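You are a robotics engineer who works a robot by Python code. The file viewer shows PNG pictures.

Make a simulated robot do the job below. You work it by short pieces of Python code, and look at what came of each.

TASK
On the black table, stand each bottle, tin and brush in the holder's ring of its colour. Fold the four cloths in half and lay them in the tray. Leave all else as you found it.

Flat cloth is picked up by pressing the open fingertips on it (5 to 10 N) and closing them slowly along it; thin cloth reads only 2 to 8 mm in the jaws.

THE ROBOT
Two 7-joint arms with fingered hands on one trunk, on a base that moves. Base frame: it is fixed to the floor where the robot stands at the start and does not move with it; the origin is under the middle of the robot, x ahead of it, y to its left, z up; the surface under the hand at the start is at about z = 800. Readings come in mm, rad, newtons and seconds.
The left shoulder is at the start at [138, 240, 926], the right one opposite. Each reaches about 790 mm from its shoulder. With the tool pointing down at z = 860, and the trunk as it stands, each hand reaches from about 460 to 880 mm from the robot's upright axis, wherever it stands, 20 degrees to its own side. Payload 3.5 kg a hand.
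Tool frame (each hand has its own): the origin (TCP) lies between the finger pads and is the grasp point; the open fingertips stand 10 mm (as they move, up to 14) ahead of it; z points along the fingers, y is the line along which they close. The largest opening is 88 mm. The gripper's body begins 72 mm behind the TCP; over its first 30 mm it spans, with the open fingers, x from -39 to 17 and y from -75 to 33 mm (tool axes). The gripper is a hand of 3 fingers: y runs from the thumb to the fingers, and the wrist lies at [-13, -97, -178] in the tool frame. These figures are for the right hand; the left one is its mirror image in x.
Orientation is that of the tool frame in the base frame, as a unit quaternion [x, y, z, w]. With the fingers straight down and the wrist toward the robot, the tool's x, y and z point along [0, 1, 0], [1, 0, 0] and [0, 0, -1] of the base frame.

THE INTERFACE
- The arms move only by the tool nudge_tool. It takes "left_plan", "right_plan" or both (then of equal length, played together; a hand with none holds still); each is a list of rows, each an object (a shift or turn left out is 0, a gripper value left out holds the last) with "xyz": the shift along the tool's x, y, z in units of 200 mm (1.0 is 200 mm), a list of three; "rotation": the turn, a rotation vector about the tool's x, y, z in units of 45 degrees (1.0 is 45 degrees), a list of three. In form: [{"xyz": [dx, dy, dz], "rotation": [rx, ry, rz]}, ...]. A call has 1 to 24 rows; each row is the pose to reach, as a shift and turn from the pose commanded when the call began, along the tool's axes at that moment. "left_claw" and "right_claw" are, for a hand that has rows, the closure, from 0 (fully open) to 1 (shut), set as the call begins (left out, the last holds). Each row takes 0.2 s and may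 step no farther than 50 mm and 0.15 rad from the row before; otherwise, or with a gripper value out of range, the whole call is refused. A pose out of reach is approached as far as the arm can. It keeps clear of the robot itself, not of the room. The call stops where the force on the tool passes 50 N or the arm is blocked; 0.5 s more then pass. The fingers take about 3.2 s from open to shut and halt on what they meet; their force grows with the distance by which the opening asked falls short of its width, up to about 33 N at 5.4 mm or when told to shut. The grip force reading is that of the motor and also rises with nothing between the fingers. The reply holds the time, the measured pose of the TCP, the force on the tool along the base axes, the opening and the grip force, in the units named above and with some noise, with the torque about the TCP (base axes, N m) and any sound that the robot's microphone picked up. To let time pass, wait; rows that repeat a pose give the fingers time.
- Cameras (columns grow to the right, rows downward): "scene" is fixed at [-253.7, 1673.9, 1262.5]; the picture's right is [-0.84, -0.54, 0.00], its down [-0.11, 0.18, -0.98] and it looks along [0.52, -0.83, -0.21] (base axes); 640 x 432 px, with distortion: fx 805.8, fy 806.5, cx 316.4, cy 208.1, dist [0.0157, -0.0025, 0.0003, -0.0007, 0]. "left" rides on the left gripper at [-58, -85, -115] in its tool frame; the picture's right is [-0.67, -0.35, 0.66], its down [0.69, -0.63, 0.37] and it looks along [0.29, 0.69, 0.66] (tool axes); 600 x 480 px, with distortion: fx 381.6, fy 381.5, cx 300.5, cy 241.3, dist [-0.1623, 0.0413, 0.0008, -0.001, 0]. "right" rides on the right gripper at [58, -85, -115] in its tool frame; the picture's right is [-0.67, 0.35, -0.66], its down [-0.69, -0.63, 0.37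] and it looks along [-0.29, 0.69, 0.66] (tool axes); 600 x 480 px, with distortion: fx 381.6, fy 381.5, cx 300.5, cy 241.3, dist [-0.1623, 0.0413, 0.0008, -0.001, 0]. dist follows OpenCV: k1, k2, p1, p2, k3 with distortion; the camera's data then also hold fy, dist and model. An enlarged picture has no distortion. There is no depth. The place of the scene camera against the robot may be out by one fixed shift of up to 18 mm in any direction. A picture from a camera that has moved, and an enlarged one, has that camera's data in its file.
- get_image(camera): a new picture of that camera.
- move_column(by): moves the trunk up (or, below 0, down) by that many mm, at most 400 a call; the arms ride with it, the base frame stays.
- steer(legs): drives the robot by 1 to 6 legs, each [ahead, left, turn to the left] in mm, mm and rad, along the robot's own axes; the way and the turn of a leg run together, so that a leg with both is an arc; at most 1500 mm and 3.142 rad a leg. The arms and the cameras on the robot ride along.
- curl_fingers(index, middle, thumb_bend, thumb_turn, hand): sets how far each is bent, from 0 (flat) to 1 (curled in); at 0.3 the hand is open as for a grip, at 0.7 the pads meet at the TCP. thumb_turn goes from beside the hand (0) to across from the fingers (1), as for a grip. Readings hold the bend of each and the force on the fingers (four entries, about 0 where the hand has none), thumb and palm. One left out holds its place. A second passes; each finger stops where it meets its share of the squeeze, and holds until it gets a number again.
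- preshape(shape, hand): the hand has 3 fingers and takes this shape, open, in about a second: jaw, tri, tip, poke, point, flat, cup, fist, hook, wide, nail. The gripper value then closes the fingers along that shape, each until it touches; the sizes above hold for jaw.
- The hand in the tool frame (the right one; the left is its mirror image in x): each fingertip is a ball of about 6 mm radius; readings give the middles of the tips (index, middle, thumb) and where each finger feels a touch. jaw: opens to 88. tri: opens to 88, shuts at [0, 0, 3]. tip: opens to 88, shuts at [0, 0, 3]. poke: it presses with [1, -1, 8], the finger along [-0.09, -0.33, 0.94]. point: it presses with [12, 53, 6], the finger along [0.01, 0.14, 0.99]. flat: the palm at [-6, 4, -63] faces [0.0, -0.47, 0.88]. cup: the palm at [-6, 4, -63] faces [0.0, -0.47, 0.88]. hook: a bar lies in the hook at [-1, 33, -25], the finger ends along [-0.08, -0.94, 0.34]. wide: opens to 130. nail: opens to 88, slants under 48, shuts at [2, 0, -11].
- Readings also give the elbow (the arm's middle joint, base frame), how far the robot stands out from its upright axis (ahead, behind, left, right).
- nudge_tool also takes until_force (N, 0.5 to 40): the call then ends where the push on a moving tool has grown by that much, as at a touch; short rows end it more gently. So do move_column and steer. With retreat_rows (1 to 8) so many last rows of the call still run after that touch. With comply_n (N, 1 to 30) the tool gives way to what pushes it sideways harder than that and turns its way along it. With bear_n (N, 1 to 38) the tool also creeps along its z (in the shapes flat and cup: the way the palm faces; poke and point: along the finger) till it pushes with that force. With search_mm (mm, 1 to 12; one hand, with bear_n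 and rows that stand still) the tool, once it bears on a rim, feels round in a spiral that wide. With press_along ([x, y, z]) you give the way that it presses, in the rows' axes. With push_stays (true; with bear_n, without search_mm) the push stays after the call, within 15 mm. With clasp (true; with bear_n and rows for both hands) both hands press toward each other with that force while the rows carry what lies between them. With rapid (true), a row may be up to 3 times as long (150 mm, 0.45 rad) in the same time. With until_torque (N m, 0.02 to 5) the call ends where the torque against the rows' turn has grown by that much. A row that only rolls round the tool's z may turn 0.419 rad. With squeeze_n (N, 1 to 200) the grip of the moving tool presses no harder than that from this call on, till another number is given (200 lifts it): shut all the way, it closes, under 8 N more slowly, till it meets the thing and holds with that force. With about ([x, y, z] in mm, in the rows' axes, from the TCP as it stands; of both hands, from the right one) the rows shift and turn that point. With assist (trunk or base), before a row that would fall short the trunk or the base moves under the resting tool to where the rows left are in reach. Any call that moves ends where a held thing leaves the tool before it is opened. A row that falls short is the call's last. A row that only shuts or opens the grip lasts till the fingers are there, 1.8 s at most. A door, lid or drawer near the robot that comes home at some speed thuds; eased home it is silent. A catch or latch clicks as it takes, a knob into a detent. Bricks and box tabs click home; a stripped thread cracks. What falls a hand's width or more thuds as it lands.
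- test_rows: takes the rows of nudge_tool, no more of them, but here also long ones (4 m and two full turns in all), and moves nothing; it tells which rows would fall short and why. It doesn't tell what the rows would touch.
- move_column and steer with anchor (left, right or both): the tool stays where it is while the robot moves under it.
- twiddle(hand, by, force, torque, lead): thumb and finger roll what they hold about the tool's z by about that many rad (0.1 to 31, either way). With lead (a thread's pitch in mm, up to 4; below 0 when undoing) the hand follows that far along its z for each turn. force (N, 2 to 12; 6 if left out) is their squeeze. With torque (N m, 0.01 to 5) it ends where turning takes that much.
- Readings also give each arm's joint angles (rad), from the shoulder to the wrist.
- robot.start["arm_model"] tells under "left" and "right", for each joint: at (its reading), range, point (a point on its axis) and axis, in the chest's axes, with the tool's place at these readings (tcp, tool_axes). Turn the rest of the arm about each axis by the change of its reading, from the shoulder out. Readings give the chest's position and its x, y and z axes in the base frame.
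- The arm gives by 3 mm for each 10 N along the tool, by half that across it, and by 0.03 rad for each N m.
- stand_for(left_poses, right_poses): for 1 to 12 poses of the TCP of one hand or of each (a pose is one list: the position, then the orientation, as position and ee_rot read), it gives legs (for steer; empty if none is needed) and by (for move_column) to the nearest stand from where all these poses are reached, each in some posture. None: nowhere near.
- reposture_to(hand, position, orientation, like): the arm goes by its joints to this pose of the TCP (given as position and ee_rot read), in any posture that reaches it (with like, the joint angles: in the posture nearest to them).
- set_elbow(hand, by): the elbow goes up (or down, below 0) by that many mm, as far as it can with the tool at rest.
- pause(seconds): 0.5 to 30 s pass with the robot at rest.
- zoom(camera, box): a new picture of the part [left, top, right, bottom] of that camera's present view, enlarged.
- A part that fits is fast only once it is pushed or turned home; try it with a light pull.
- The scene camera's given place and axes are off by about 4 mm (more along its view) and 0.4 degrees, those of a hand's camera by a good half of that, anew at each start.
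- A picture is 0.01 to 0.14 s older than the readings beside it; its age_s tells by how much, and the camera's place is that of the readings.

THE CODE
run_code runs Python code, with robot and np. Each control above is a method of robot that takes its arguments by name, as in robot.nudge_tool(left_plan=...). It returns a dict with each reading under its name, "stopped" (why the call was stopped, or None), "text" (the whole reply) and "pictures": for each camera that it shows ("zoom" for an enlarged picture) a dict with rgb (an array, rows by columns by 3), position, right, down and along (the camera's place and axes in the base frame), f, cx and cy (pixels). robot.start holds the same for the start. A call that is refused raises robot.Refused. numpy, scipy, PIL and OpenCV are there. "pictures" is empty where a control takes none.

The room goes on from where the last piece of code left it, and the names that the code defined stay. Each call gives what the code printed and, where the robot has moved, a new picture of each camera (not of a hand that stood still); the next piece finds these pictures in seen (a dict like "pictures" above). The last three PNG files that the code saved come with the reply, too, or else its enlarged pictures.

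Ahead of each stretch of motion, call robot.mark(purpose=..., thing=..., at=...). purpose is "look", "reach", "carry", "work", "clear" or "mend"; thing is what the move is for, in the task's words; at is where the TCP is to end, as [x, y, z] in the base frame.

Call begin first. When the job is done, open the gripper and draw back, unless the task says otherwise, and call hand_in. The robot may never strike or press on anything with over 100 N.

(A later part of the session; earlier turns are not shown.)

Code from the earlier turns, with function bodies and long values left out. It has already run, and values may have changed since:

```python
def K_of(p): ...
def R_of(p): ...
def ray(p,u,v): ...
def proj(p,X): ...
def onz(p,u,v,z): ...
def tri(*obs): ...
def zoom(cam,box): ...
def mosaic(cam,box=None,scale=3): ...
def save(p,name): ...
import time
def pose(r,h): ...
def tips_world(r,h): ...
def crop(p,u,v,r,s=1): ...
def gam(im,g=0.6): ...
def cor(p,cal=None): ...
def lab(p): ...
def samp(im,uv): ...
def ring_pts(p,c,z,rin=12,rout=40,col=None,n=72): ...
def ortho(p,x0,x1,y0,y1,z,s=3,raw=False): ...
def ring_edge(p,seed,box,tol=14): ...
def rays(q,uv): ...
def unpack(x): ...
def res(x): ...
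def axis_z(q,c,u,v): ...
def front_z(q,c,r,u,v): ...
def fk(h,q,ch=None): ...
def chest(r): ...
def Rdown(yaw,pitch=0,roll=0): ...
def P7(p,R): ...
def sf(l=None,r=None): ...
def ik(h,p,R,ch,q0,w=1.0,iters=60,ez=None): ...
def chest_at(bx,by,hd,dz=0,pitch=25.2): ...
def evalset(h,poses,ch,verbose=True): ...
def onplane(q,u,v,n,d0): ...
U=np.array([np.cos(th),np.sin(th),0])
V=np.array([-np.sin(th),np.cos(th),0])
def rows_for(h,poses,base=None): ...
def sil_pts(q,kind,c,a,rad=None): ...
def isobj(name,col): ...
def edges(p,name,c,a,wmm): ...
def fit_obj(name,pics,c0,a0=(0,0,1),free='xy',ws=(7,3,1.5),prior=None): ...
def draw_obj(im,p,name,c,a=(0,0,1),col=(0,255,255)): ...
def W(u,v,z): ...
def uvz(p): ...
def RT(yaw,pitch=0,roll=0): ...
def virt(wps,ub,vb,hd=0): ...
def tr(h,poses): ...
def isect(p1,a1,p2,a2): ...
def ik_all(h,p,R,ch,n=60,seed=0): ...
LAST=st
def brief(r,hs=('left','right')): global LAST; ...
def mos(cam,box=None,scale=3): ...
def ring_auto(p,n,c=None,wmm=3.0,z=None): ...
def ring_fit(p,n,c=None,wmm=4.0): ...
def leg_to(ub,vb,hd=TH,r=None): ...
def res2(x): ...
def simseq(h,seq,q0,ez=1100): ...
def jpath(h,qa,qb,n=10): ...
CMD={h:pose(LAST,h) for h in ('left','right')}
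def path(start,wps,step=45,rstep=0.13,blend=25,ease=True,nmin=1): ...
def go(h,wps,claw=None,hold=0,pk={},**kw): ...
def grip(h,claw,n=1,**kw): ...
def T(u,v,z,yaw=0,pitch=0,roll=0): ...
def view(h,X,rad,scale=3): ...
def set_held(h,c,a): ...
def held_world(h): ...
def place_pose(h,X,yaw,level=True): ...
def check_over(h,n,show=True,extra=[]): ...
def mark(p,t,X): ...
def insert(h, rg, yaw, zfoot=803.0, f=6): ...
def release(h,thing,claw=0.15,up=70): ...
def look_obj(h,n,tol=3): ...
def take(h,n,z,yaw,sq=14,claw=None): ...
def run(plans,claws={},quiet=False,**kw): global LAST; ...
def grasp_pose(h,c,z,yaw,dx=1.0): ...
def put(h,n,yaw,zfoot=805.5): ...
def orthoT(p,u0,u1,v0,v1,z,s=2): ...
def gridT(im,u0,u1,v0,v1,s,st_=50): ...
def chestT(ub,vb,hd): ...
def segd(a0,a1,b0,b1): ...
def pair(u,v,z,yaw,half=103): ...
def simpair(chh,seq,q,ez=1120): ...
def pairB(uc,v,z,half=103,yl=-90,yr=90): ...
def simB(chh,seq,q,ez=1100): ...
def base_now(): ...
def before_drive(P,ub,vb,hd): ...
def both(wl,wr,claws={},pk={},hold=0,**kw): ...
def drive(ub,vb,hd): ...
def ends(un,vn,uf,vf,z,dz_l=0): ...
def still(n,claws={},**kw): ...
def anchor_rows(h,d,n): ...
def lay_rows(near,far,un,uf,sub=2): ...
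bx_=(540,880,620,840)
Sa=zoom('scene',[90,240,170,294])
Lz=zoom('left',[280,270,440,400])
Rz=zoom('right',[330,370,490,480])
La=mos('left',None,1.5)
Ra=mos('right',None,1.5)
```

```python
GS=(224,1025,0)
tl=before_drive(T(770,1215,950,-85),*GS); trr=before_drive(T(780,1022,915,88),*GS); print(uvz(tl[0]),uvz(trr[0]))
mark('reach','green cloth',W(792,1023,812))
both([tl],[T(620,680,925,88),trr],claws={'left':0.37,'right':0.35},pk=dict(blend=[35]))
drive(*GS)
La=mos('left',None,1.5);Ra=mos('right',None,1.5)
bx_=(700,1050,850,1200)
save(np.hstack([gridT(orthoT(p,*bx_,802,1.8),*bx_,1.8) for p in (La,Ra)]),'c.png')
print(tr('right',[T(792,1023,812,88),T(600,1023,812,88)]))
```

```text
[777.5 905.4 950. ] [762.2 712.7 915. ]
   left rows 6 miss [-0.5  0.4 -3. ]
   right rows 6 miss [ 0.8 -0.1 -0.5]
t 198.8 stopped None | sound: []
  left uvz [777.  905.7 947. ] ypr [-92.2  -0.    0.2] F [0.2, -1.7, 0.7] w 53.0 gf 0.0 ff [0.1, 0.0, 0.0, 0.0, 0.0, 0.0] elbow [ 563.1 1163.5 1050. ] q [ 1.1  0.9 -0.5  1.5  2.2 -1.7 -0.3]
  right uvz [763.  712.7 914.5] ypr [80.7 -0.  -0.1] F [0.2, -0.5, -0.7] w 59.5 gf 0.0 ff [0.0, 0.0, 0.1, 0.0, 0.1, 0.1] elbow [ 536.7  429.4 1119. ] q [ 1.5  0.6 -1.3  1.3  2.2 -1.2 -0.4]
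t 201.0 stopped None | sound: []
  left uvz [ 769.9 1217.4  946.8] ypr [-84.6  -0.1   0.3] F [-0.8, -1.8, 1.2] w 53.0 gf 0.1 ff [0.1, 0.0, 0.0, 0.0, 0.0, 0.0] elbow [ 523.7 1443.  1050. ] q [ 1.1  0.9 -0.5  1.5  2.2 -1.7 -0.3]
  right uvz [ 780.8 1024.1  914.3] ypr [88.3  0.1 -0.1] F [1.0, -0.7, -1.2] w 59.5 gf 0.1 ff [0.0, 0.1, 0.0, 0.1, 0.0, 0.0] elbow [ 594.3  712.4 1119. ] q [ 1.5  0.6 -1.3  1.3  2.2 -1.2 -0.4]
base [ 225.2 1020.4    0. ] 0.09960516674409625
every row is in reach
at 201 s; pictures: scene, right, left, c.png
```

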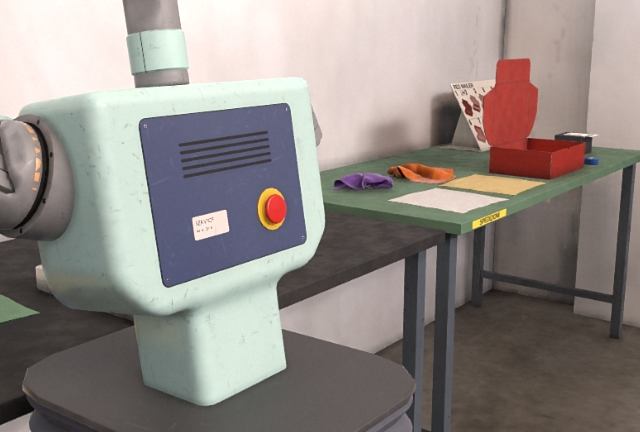

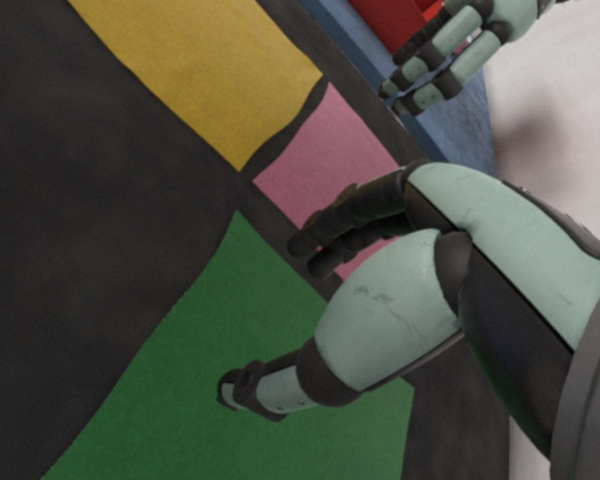

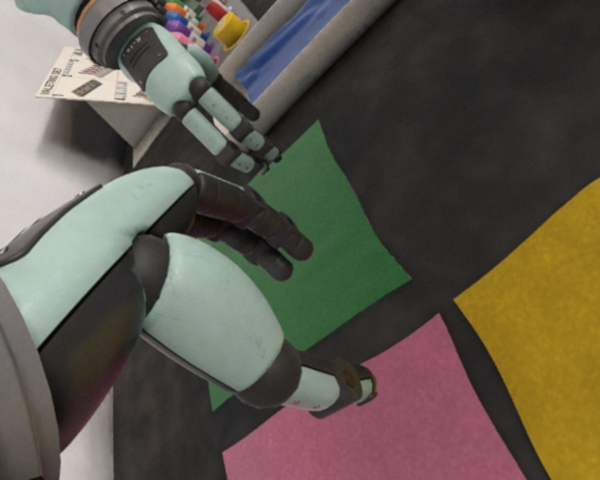

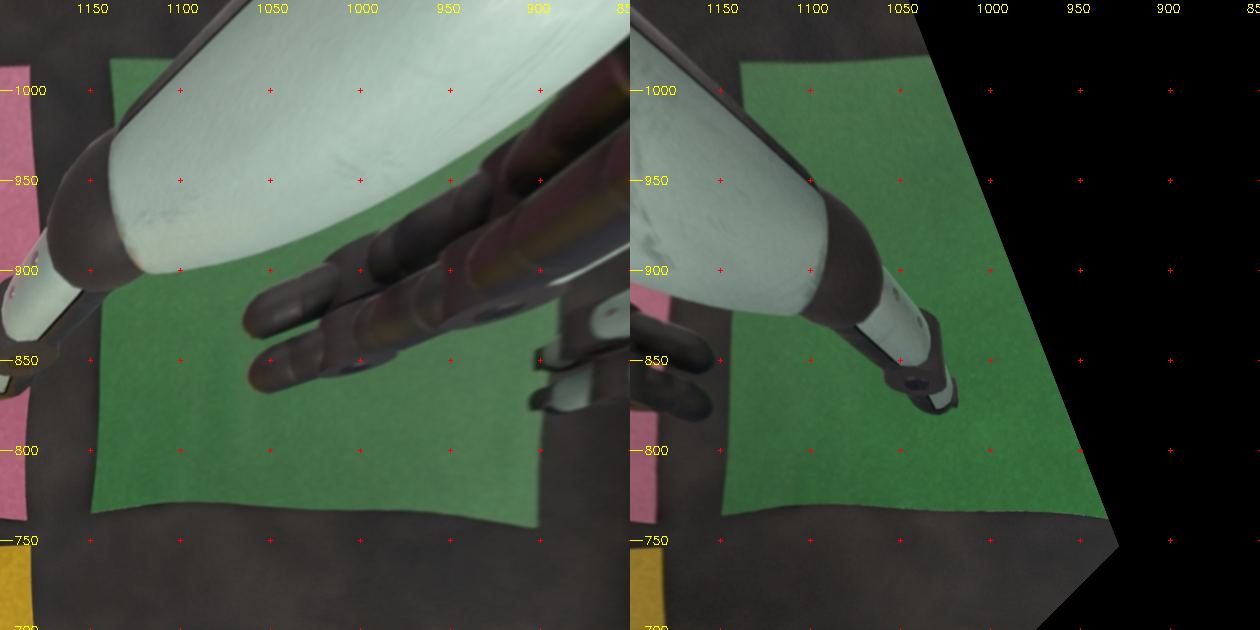

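```python
go('right',[T(795,1023.5,812.5,88,0.3)],pk=dict(step=35))
mark('work','green cloth',W(605,1023.5,811))
run({'right':[CMD['right']]*5},bear_n=7); print(LAST['right_fingertips'],[uvz(x) for x in tips_world(LAST,'right')])
p,R=CMD['right']
ps=path(CMD['right'],[(p-U*190,R)],step=16)
run({'right':ps},bear_n=7); print(LAST['right_fingertips'],[uvz(x) for x in tips_world(LAST,'right')])
La=mos('left',None,1.5);Ra=mos('right',None,1.5)
bx_=(540,900,850,1200)
save(np.hstack([gridT(orthoT(p,*bx_,802,1.8),*bx_,1.8) for p in (La,Ra)]),'c.png')
```

```text
right rows 5 miss [ 0. -1. -1.]
t 202.4 stopped None | sound: []
  right uvz [ 795.  1022.5  811.5] ypr [88.1 -0.2  0.2] F [-0.7, 0.1, 0.7] w 59.5 gf 0.0 ff [0.0, 0.0, 0.0, 0.1, 0.0, 0.0] elbow [ 586.4  741.8 1054. ] q [ 1.3  0.5 -1.2  1.   2.2 -1.1 -0.7]
   right rows 5 miss [ 0.2 -1.2 -2.1]
t 203.9 stopped None | sound: []
  right uvz [ 795.2 1022.3  810.4] ypr [88.  -0.2  0.1] F [-0.1, 0.6, 4.4] w 35.9 gf 2.2 ff [0.1, 0.0, 0.0, 0.1, 0.0, 0.0] elbow [ 586.3  742.8 1053. ] q [ 1.3  0.5 -1.2  1.   2.2 -1.1 -0.7]
[[5.2, 22.1, 3.0], [-9.2, 23.5, 3.5], [-0.2, -23.8, 1.7]] [array([ 790.8, 1044.6,  807.5]), array([ 805.2, 1045.5,  807. ]), array([794.6, 998.5, 808.6])]
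   right rows 14 miss [ 2.  -0.3 -0.2]
t 207.2 stopped None | sound: []
  right uvz [ 607.3 1021.9  810.2] ypr [87.9 -0.2 -0.4] F [6.5, 1.2, 8.2] w 33.6 gf 0.2 ff [0.0, 0.0, 0.1, 0.2, 0.0, 0.0] elbow [ 557.3  649.5 1059. ] q [ 1.3  0.8 -1.4  2.   1.5 -0.8  0.1]
[[4.3, 21.8, 3.4], [-9.0, 20.9, 3.6], [-3.0, -24.1, 1.7]] [array([ 603.8, 1043.9,  806.9]), array([ 617. , 1042.5,  806.7]), array([609.4, 997.8, 808.4])]
at 207 s; pictures: scene, right, c.png
```

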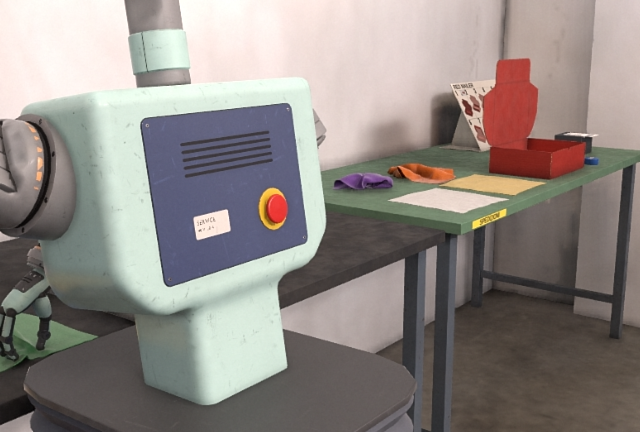

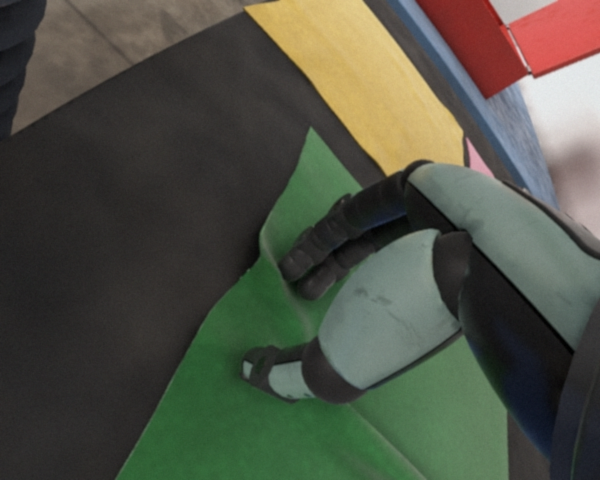

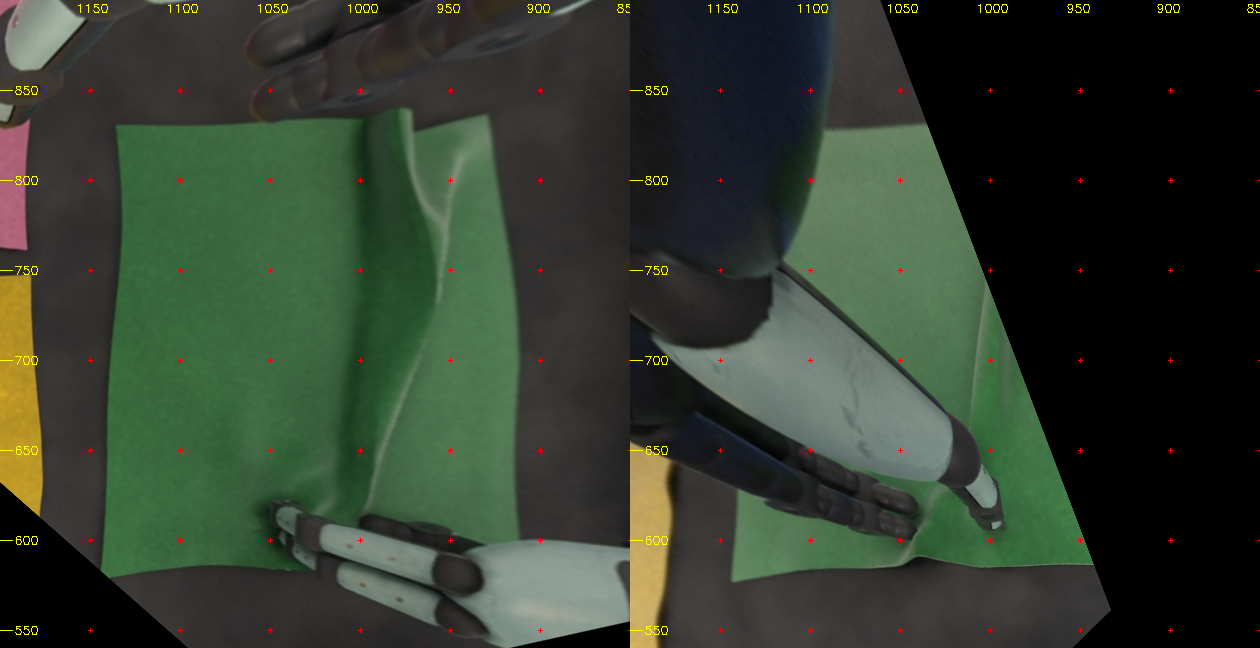

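```python
ps=anchor_rows('right',10,5)
r=run({'right':ps+[ps[-1]]*2},{'right':0.93},bear_n=8,squeeze_n=16); print(LAST['right_fingertips'],[uvz(x) for x in tips_world(LAST,'right')])
La=mos('left',None,1.5);Ra=mos('right',None,1.5)
save(np.hstack([gridT(orthoT(dict(p,rgb=gam(p['rgb'],0.7)),*bx_,802,1.8),*bx_,1.8) for p in (La,Ra)]),'c.png')
save(gam(zoom('right',[200,210,380,380])['rgb'],0.6),'a.png')
```

```text
right rows 7 miss [-2.7 -0.7 -1.7]
t 209.1 stopped None | sound: []
  right uvz [ 605.  1031.3  808.5] ypr [88.  -0.3  0.1] F [-1.7, -0.9, 10.3] w 5.3 gf 8.4 ff [0.1, 0.0, 0.0, 0.1, 0.0, 0.0] elbow [ 560.4  658.8 1056. ] q [ 1.3  0.8 -1.4  2.   1.5 -0.8  0.1]
[[5.8, 3.1, 1.3], [-8.8, 2.8, 0.7], [-1.4, -2.2, -1.0]] [array([ 599.3, 1034.6,  807.2]), array([ 613.8, 1033.8,  807.8]), array([ 606.3, 1029. ,  809.5])]
at 209 s; pictures: scene, right, c.png, a.png
```

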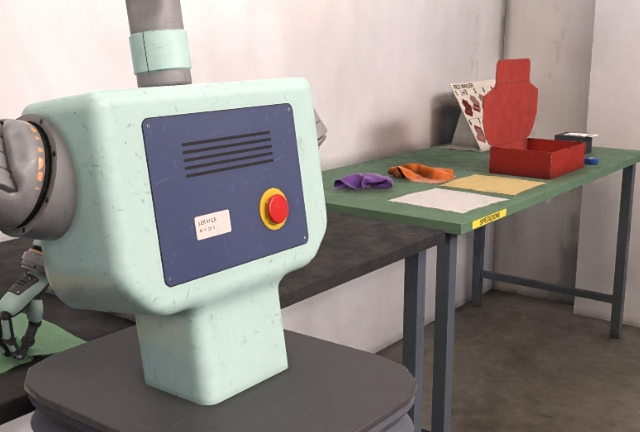

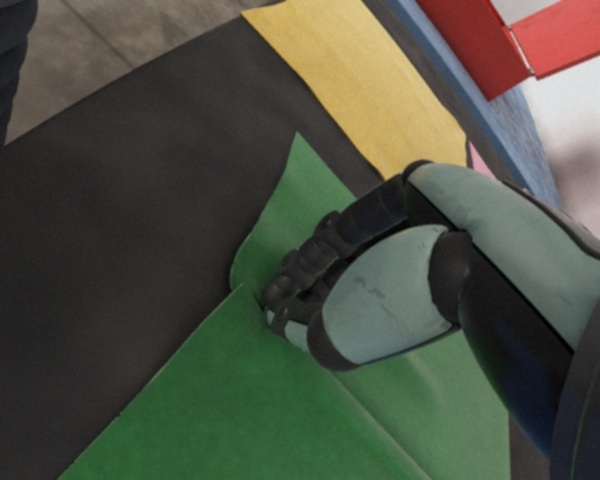

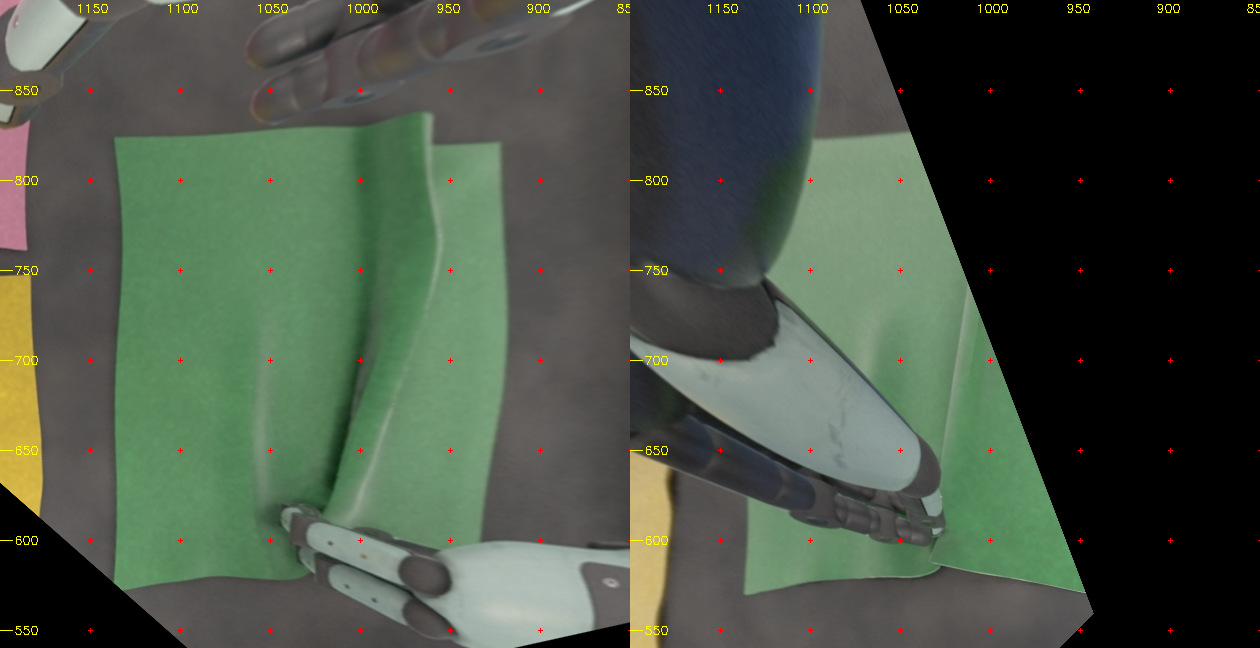

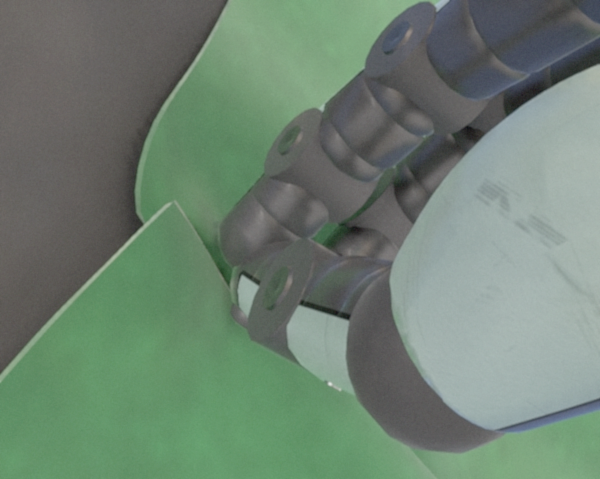

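```python
p,R=CMD['right']
run({'right':[(p+[0,0,z],R) for z in (3,8,14,20)]},{'right':1},squeeze_n=10); print(LAST['right_fingertips'])
La=mos('left',None,1.5);Ra=mos('right',None,1.5)
save(np.hstack([gridT(orthoT(dict(p,rgb=gam(p['rgb'],0.7)),*bx_,802,1.8),*bx_,1.8) for p in (La,Ra)]),'c.png')
save(gam(zoom('right',[200,210,380,380])['rgb'],0.6),'a.png'); save(gam(zoom('scene',[0,300,100,385])['rgb'],0.7),'b.png')
```

```text
right rows 4 miss [-0.2  0.6 -3.7]
t 210.7 stopped stopped in row 4 (right hand): the held thing left the tool; the commanded pose is now the measured one | sound: []
  right uvz [ 604.8 1031.8  824.8] ypr [88.  -0.1 -0. ] F [0.3, 1.5, -1.3] w 2.1 gf 10.1 ff [0.0, 0.1, 0.0, 0.1, 0.0, 0.1] elbow [ 563.6  657.1 1067. ] q [ 1.3  0.8 -1.4  2.   1.5 -0.9  0.2]
[[6.2, 4.1, 3.1], [-8.9, 2.4, 2.3], [-0.2, -2.3, -0.1]]
at 211 s; pictures: scene, right, c.png, a.png, b.png
```

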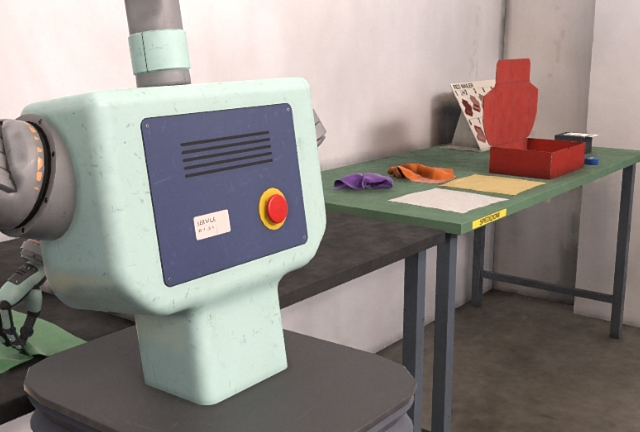

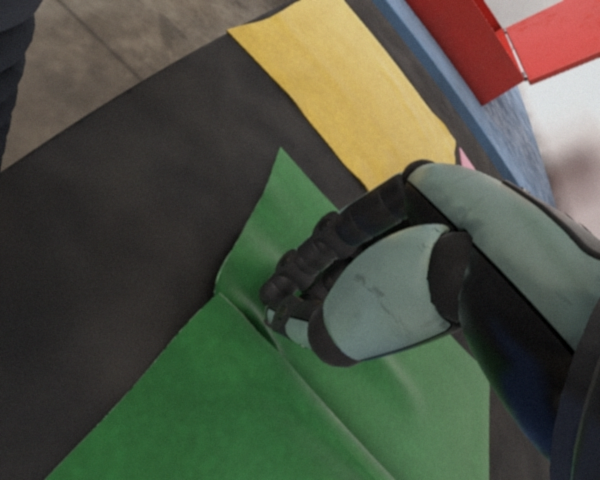

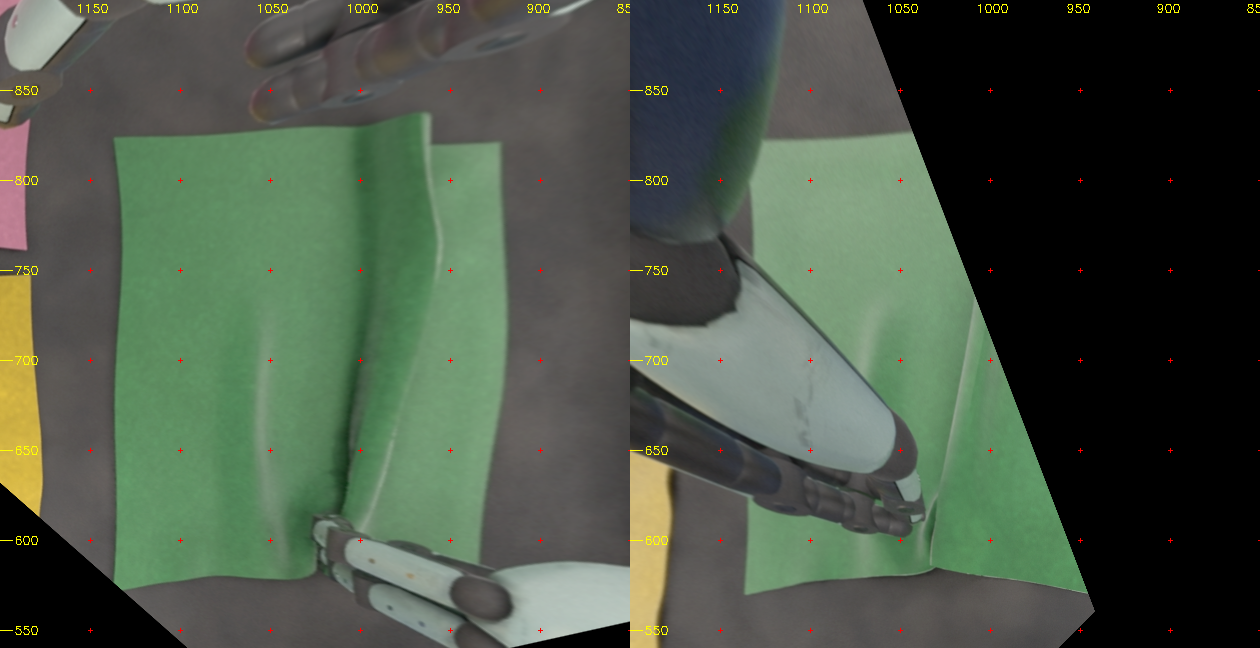

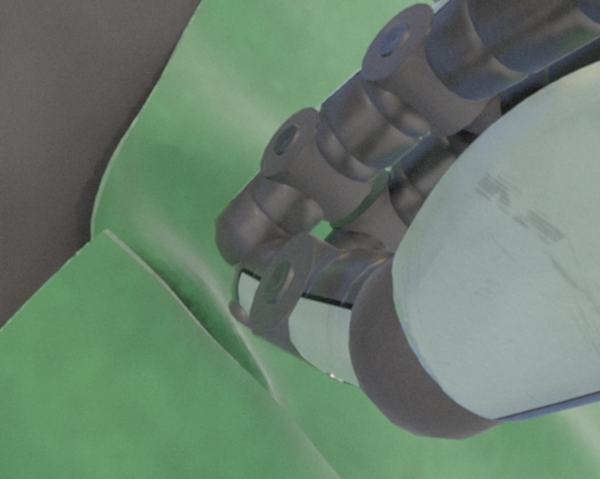

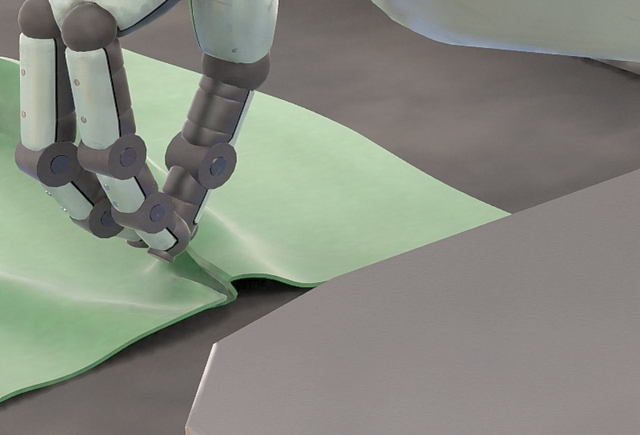

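```python
mark('mend','green cloth',W(705,902,811))
go('right',[T(630,1005,845,88),T(705,948,838,88),T(705,946,812.5,88)],claw=0.85,pk=dict(step=35,blend=[20,15]))
run({'right':[CMD['right']]*3},bear_n=5)
p,R=CMD['right']
run({'right':path(CMD['right'],[(p-V*46,R)],step=12)},bear_n=5)
p,R=CMD['right']
go('right',[(p+[0,0,30],R),T(640,980,850,90)],claw=0.25,pk=dict(step=30,blend=[15]),hold=3)
La=mos('left',None,1.5);Ra=mos('right',None,1.5)
save(np.hstack([gridT(orthoT(dict(p,rgb=gam(p['rgb'],0.7)),*bx_,802,1.8),*bx_,1.8) for p in (La,Ra)]),'c.png')
```

```text
right rows 6 miss [-0.  -0.2  0.1]
t 212.3 stopped None | sound: []
  right uvz [705.  945.8 812.6] ypr [88.1 -0.2  0.1] F [1.0, 1.5, 2.3] w 14.1 gf 0.0 ff [0.1, 0.0, 0.0, 0.0, 0.1, 0.1] elbow [ 544.6  625.1 1067. ] q [ 1.2  0.9 -1.3  1.7  2.  -0.9 -0.5]
   right rows 3 miss [ 0.1 -0.3 -1.7]
t 213.3 stopped None | sound: []
  right uvz [705.1 945.7 810.8] ypr [88.  -0.2  0.1] F [1.1, 0.3, 3.2] w 14.1 gf 0.1 ff [0.0, 0.0, 0.1, 0.0, 0.1, 0.1] elbow [ 544.6  625.1 1066. ] q [ 1.2  0.9 -1.3  1.6  2.  -0.9 -0.5]
   right rows 6 miss [-0.9  1.9 -0.1]
t 215.0 stopped None | sound: []
  right uvz [704.2 901.6 810.7] ypr [87.9 -0.5  0.1] F [1.4, 4.0, 7.2] w 12.5 gf 0.1 ff [0.0, 0.1, 0.1, 0.0, 2.4, 0.1] elbow [ 524.2  597.  1068. ] q [ 1.2  1.  -1.2  1.7  2.1 -1.  -0.6]
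   right rows 9 miss [-0.2 -1.9 -3.2]
t 217.0 stopped None | sound: []
  right uvz [639.8 978.1 846.8] ypr [90.2  0.5 -0.2] F [0.8, 1.3, -1.1] w 64.2 gf 0.0 ff [0.1, 0.0, 0.1, 0.1, 0.0, 0.0] elbow [ 547.1  620.3 1087. ] q [ 1.3  0.9 -1.3  2.   1.8 -0.9 -0.1]
at 217 s; pictures: scene, right, c.png
```

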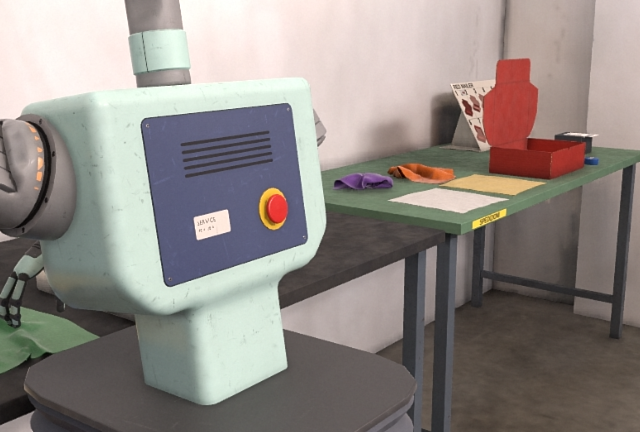

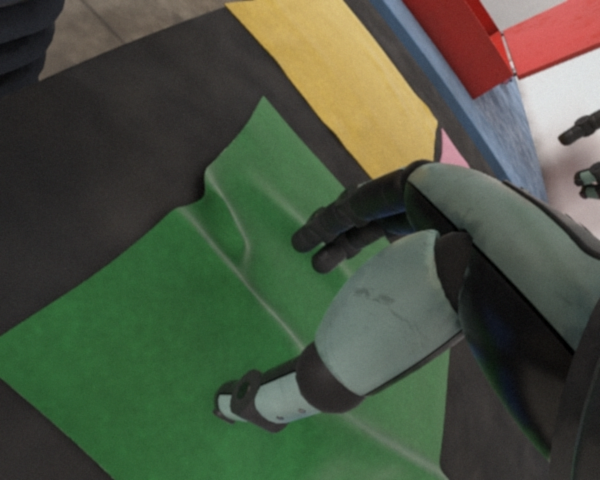

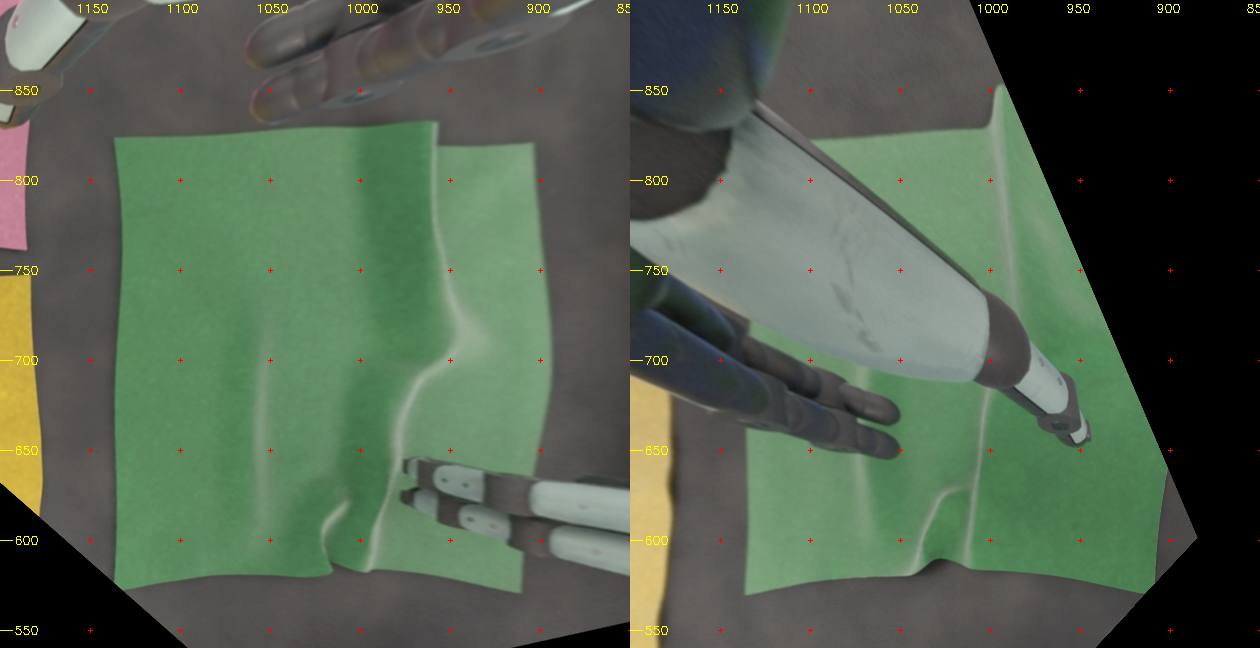

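```python
def cview(bx,s=1.8,cams=('left','right'),z=802,name='c.png'):
    ps=[mos(c,None,1.5) for c in cams]
    save(np.hstack([gridT(orthoT(dict(p,rgb=gam(p['rgb'],0.7)),*bx,z,s),*bx,s) for p in ps]),name); return ps
def tipinfo(h): print('  ',h,'tips',LAST[h+'_fingertips'],[uvz(x).round(1).tolist() for x in tips_world(LAST,h)])
mark('work','green cloth',W(608,1022,811))
go('right',[T(608,1022,835,90,0.3),T(608,1022,812.3,90,0.3)],claw=0.25,pk=dict(step=25,blend=[12]),quiet=True)
run({'right':[CMD['right']]*5},{'right':0.25},bear_n=8); tipinfo('right')
run({'right':[CMD['right']]*6},{'right':0.55},bear_n=8,squeeze_n=18); tipinfo('right')
cview(bx_);
```

```text
right rows 5 miss [ 0.7 -1.8 -2.1]
t 219.7 stopped None | sound: []
  right uvz [ 608.7 1020.2  810.2] ypr [90.  -0.3 -0.5] F [1.8, 0.7, 7.6] w 64.4 gf 0.1 ff [0.0, 0.0, 0.0, 0.0, 0.0, 0.0] elbow [ 555.4  648.3 1054. ] q [ 1.2  0.8 -1.4  2.   1.5 -0.9  0. ]
   right tips [[5.0, 38.8, 2.8], [-8.8, 39.0, 3.4], [0.3, -40.4, 2.7]] [[603.7, 1059.0, 807.6], [617.5, 1059.2, 807.1], [608.4, 979.8, 807.2]]
   right rows 6 miss [-0.4  1.9  0. ]
t 221.7 stopped None | sound: []
  right uvz [ 608.3 1022.   810.2] ypr [90.1 -0.2 -0.2] F [0.7, 5.0, 10.4] w 22.8 gf 0.3 ff [0.1, 0.0, 0.1, 0.0, 0.0, 0.0] elbow [ 556.2  650.4 1054. ] q [ 1.2  0.8 -1.4  2.   1.5 -0.9  0. ]
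   right tips [[4.9, 16.2, 4.0], [-9.5, 17.3, 2.4], [-0.1, -14.0, 1.9]] [[603.4, 1038.2, 806.2], [617.7, 1039.4, 807.9], [608.4, 1008.0, 808.2]]
at 222 s; pictures: scene, right, c.png
```

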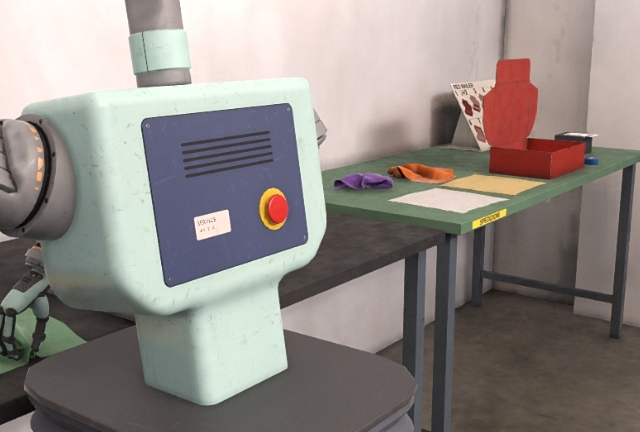

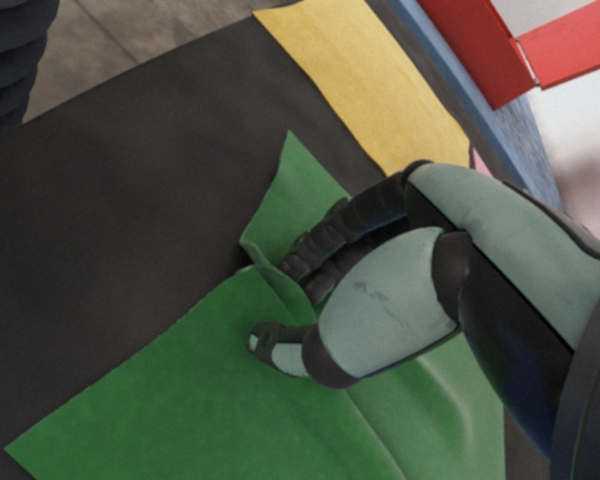

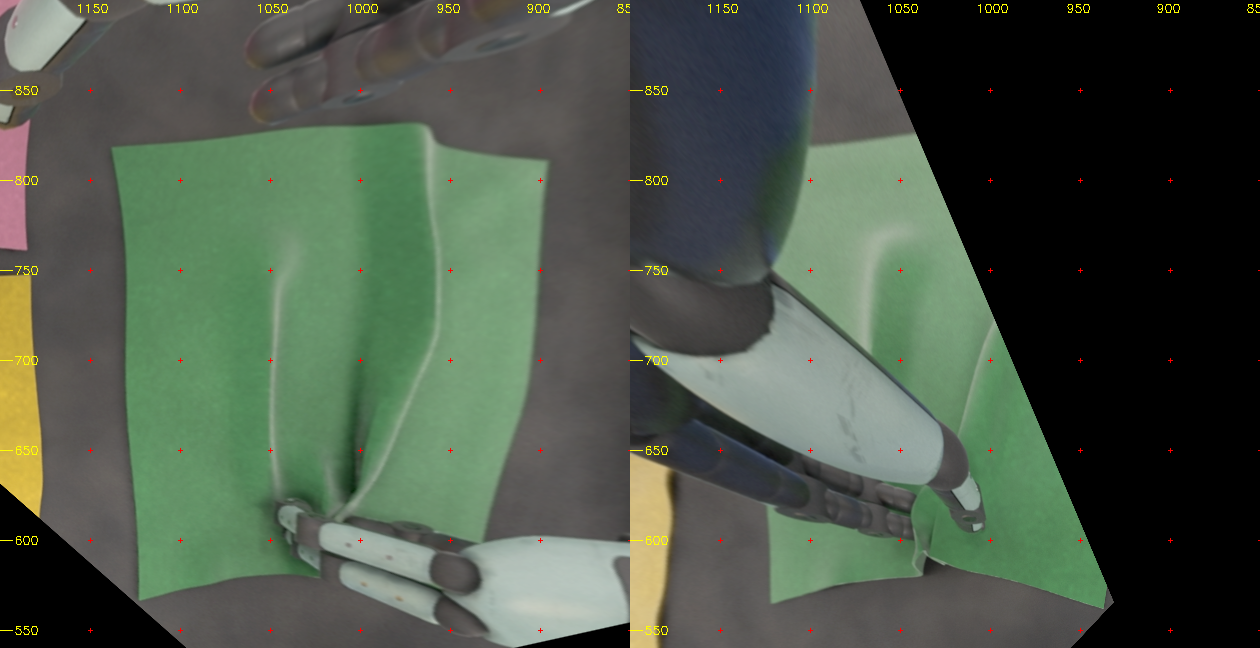

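```python
save(gam(zoom('right',[200,210,380,380])['rgb'],0.55),'a.png'); save(gam(zoom('scene',[0,325,60,375])['rgb'],0.7),'b.png')
Lq_=robot.get_image(camera='left')['pictures']['left']; u_,v_=proj(Lq_,W(630,1015,810))[0]; print(u_,v_)
save(gam(zoom('left',[u_-50,max(0,v_-40),u_+50,max(0,v_-40)+80])['rgb'],0.55),'c.png')
```

```text
451.4848769096108 77.86281535942129
at 222 s; pictures: a.png, b.png, c.png
```

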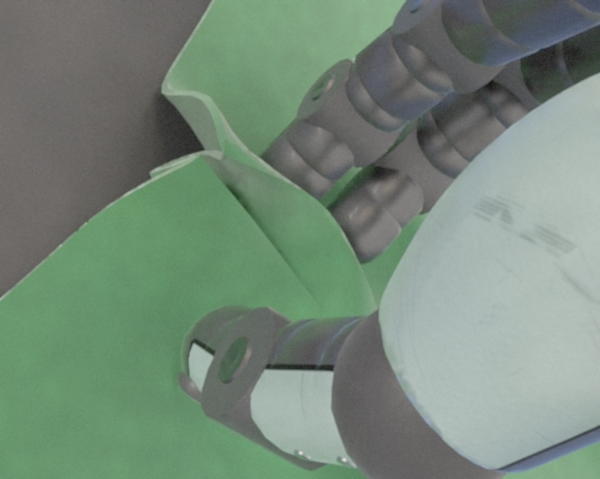

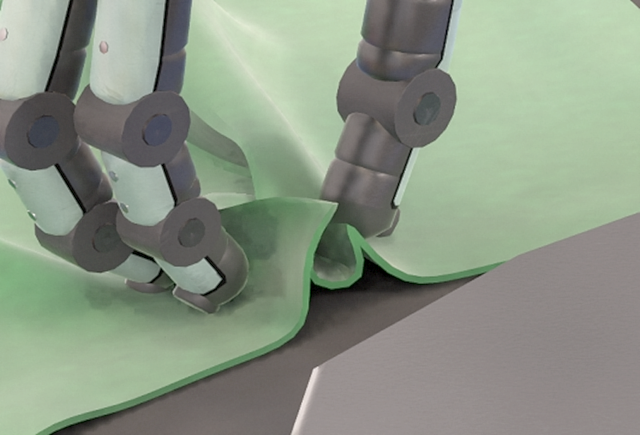

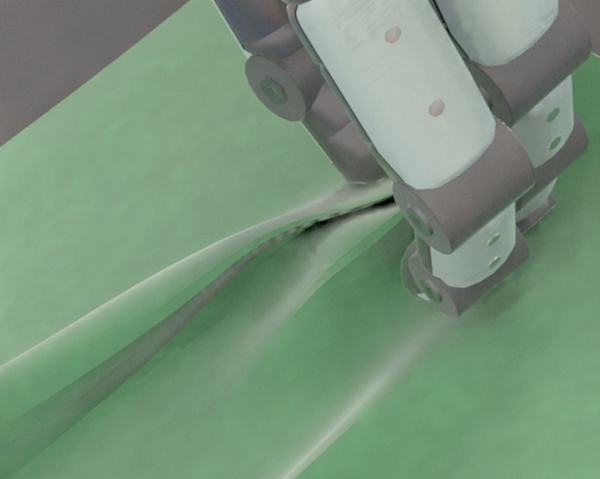

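```python
run({'right':[CMD['right']]*5},{'right':0.93},bear_n=7,squeeze_n=14); tipinfo('right')
save(gam(zoom('right',[200,210,380,380])['rgb'],0.55),'a.png'); save(gam(zoom('scene',[0,325,60,375])['rgb'],0.7),'b.png')
cview(bx_);
```

```text
right rows 5 miss [-0.3 -0.5 -1. ]
t 223.1 stopped None | sound: []
  right uvz [ 607.9 1021.5  809.2] ypr [90.1  0.  -0.2] F [-0.2, 3.1, 7.1] w 14.4 gf 14.2 ff [0.0, 0.0, 0.0, 0.1, 0.0, 0.0] elbow [ 556.2  650.4 1054. ] q [ 1.2  0.8 -1.4  2.   1.5 -0.9  0. ]
   right tips [[4.3, 10.3, 1.6], [-9.2, 11.2, 1.2], [1.2, -2.7, -1.4]] [[603.6, 1031.8, 807.6], [617.1, 1032.7, 808.0], [606.7, 1018.8, 810.6]]
at 223 s; pictures: scene, right, a.png, b.png, c.png
```

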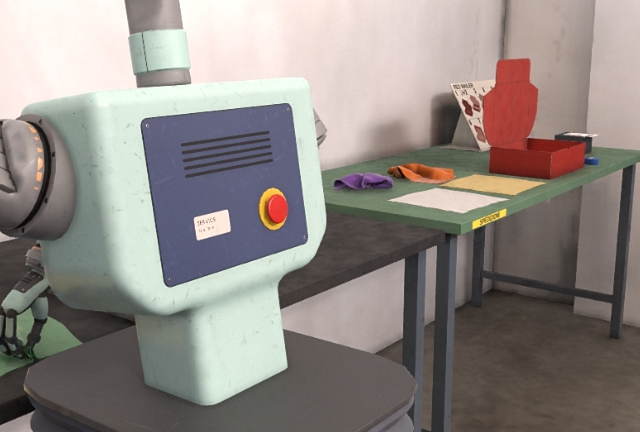

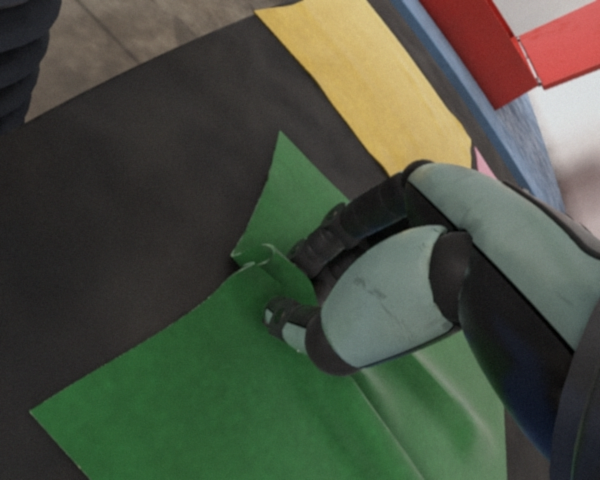

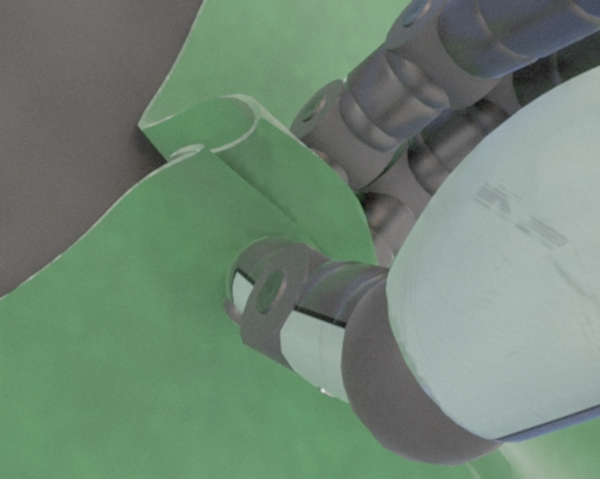

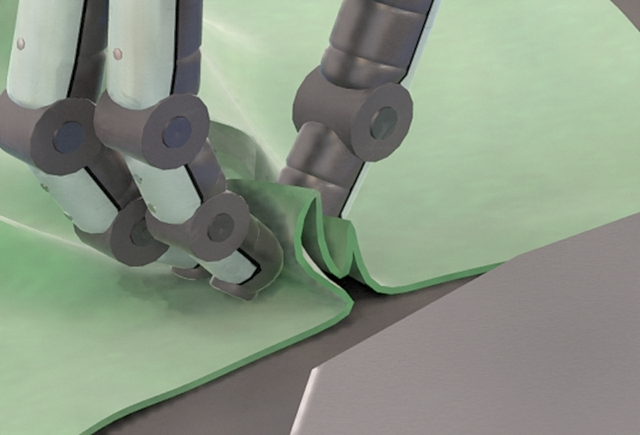

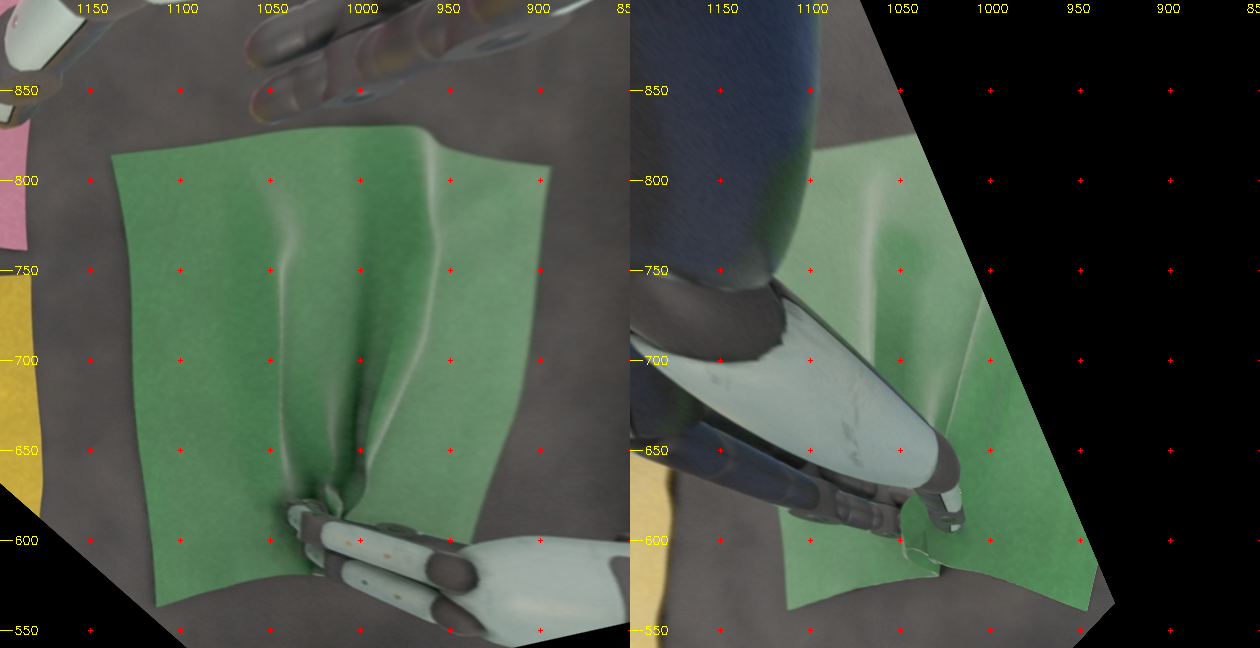

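```python
mark('work','green cloth',W(802,1009,811))
wp=[T(802,1009,860,-90,0.6),T(802,1009,814,-90,0.6)]
print(tr('left',wp))
go('left',wp,claw=0.25,pk=dict(step=35,blend=[25]))
run({'left':[CMD['left']]*6},{'left':0.25},bear_n=8); tipinfo('left')
pa=mos('left',None,1.5)
run({'left':[CMD['left']]*6},{'left':0.55},bear_n=8,squeeze_n=18); tipinfo('left')
pb=mos('left',None,1.5); pc=mos('right',None,1.5)
b2=(640,860,870,1150)
save(np.hstack([gridT(orthoT(dict(p,rgb=gam(p['rgb'],0.7)),*b2,802,1.8),*b2,1.8) for p in (pa,pb,pc)]),'c.png')
save(gam(zoom('left',[220,210,420,410])['rgb'],0.55),'a.png')
```

```text
every row is in reach
   left rows 9 miss [-0.3 -2.5 -0.7]
t 225.6 stopped None | sound: []
  left uvz [ 801.7 1006.5  813.3] ypr [-89.8  -0.6  -0.1] F [-0.6, -2.7, 2.1] w 65.2 gf 0.0 ff [0.0, 0.1, 0.0, 0.1, 0.0, 0.0] elbow [ 569.6 1261.6 1003. ] q [ 1.2  0.3 -0.7  0.9  1.8 -1.4 -0.6]
   left rows 6 miss [-0.9 -2.7 -3.1]
t 227.0 stopped None | sound: []
  left uvz [ 801.1 1006.3  810.9] ypr [-89.9  -0.6  -0. ] F [-0.1, -0.8, 8.1] w 65.0 gf 0.0 ff [0.0, 0.1, 0.0, 0.1, 0.0, 0.1] elbow [ 569.7 1260.6 1002. ] q [ 1.2  0.3 -0.7  0.9  1.8 -1.4 -0.6]
   left tips [[-5.3, 39.0, 2.6], [8.2, 39.4, 2.9], [-0.3, -40.1, 1.9]] [[795.9, 967.2, 808.7], [809.4, 966.9, 808.4], [800.8, 1046.4, 808.6]]
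   left rows 6 miss [ 0.6 -1.8  0.1]
t 229.5 stopped None | sound: []
  left uvz [ 801.7 1004.5  811. ] ypr [-89.8  -1.   -0.1] F [-0.2, -5.3, 9.9] w 20.3 gf 0.8 ff [0.1, 0.0, 0.0, 0.0, 0.1, 0.0] elbow [ 569.8 1259.6 1002. ] q [ 1.2  0.3 -0.7  0.9  1.8 -1.4 -0.6]
   left tips [[-4.2, 10.4, 2.5], [9.4, 20.1, 2.7], [0.2, -14.2, 2.1]] [[797.5, 994.1, 808.7], [811.2, 984.4, 808.7], [801.9, 1018.7, 808.6]]
at 230 s; pictures: scene, right, left, c.png, a.png
```

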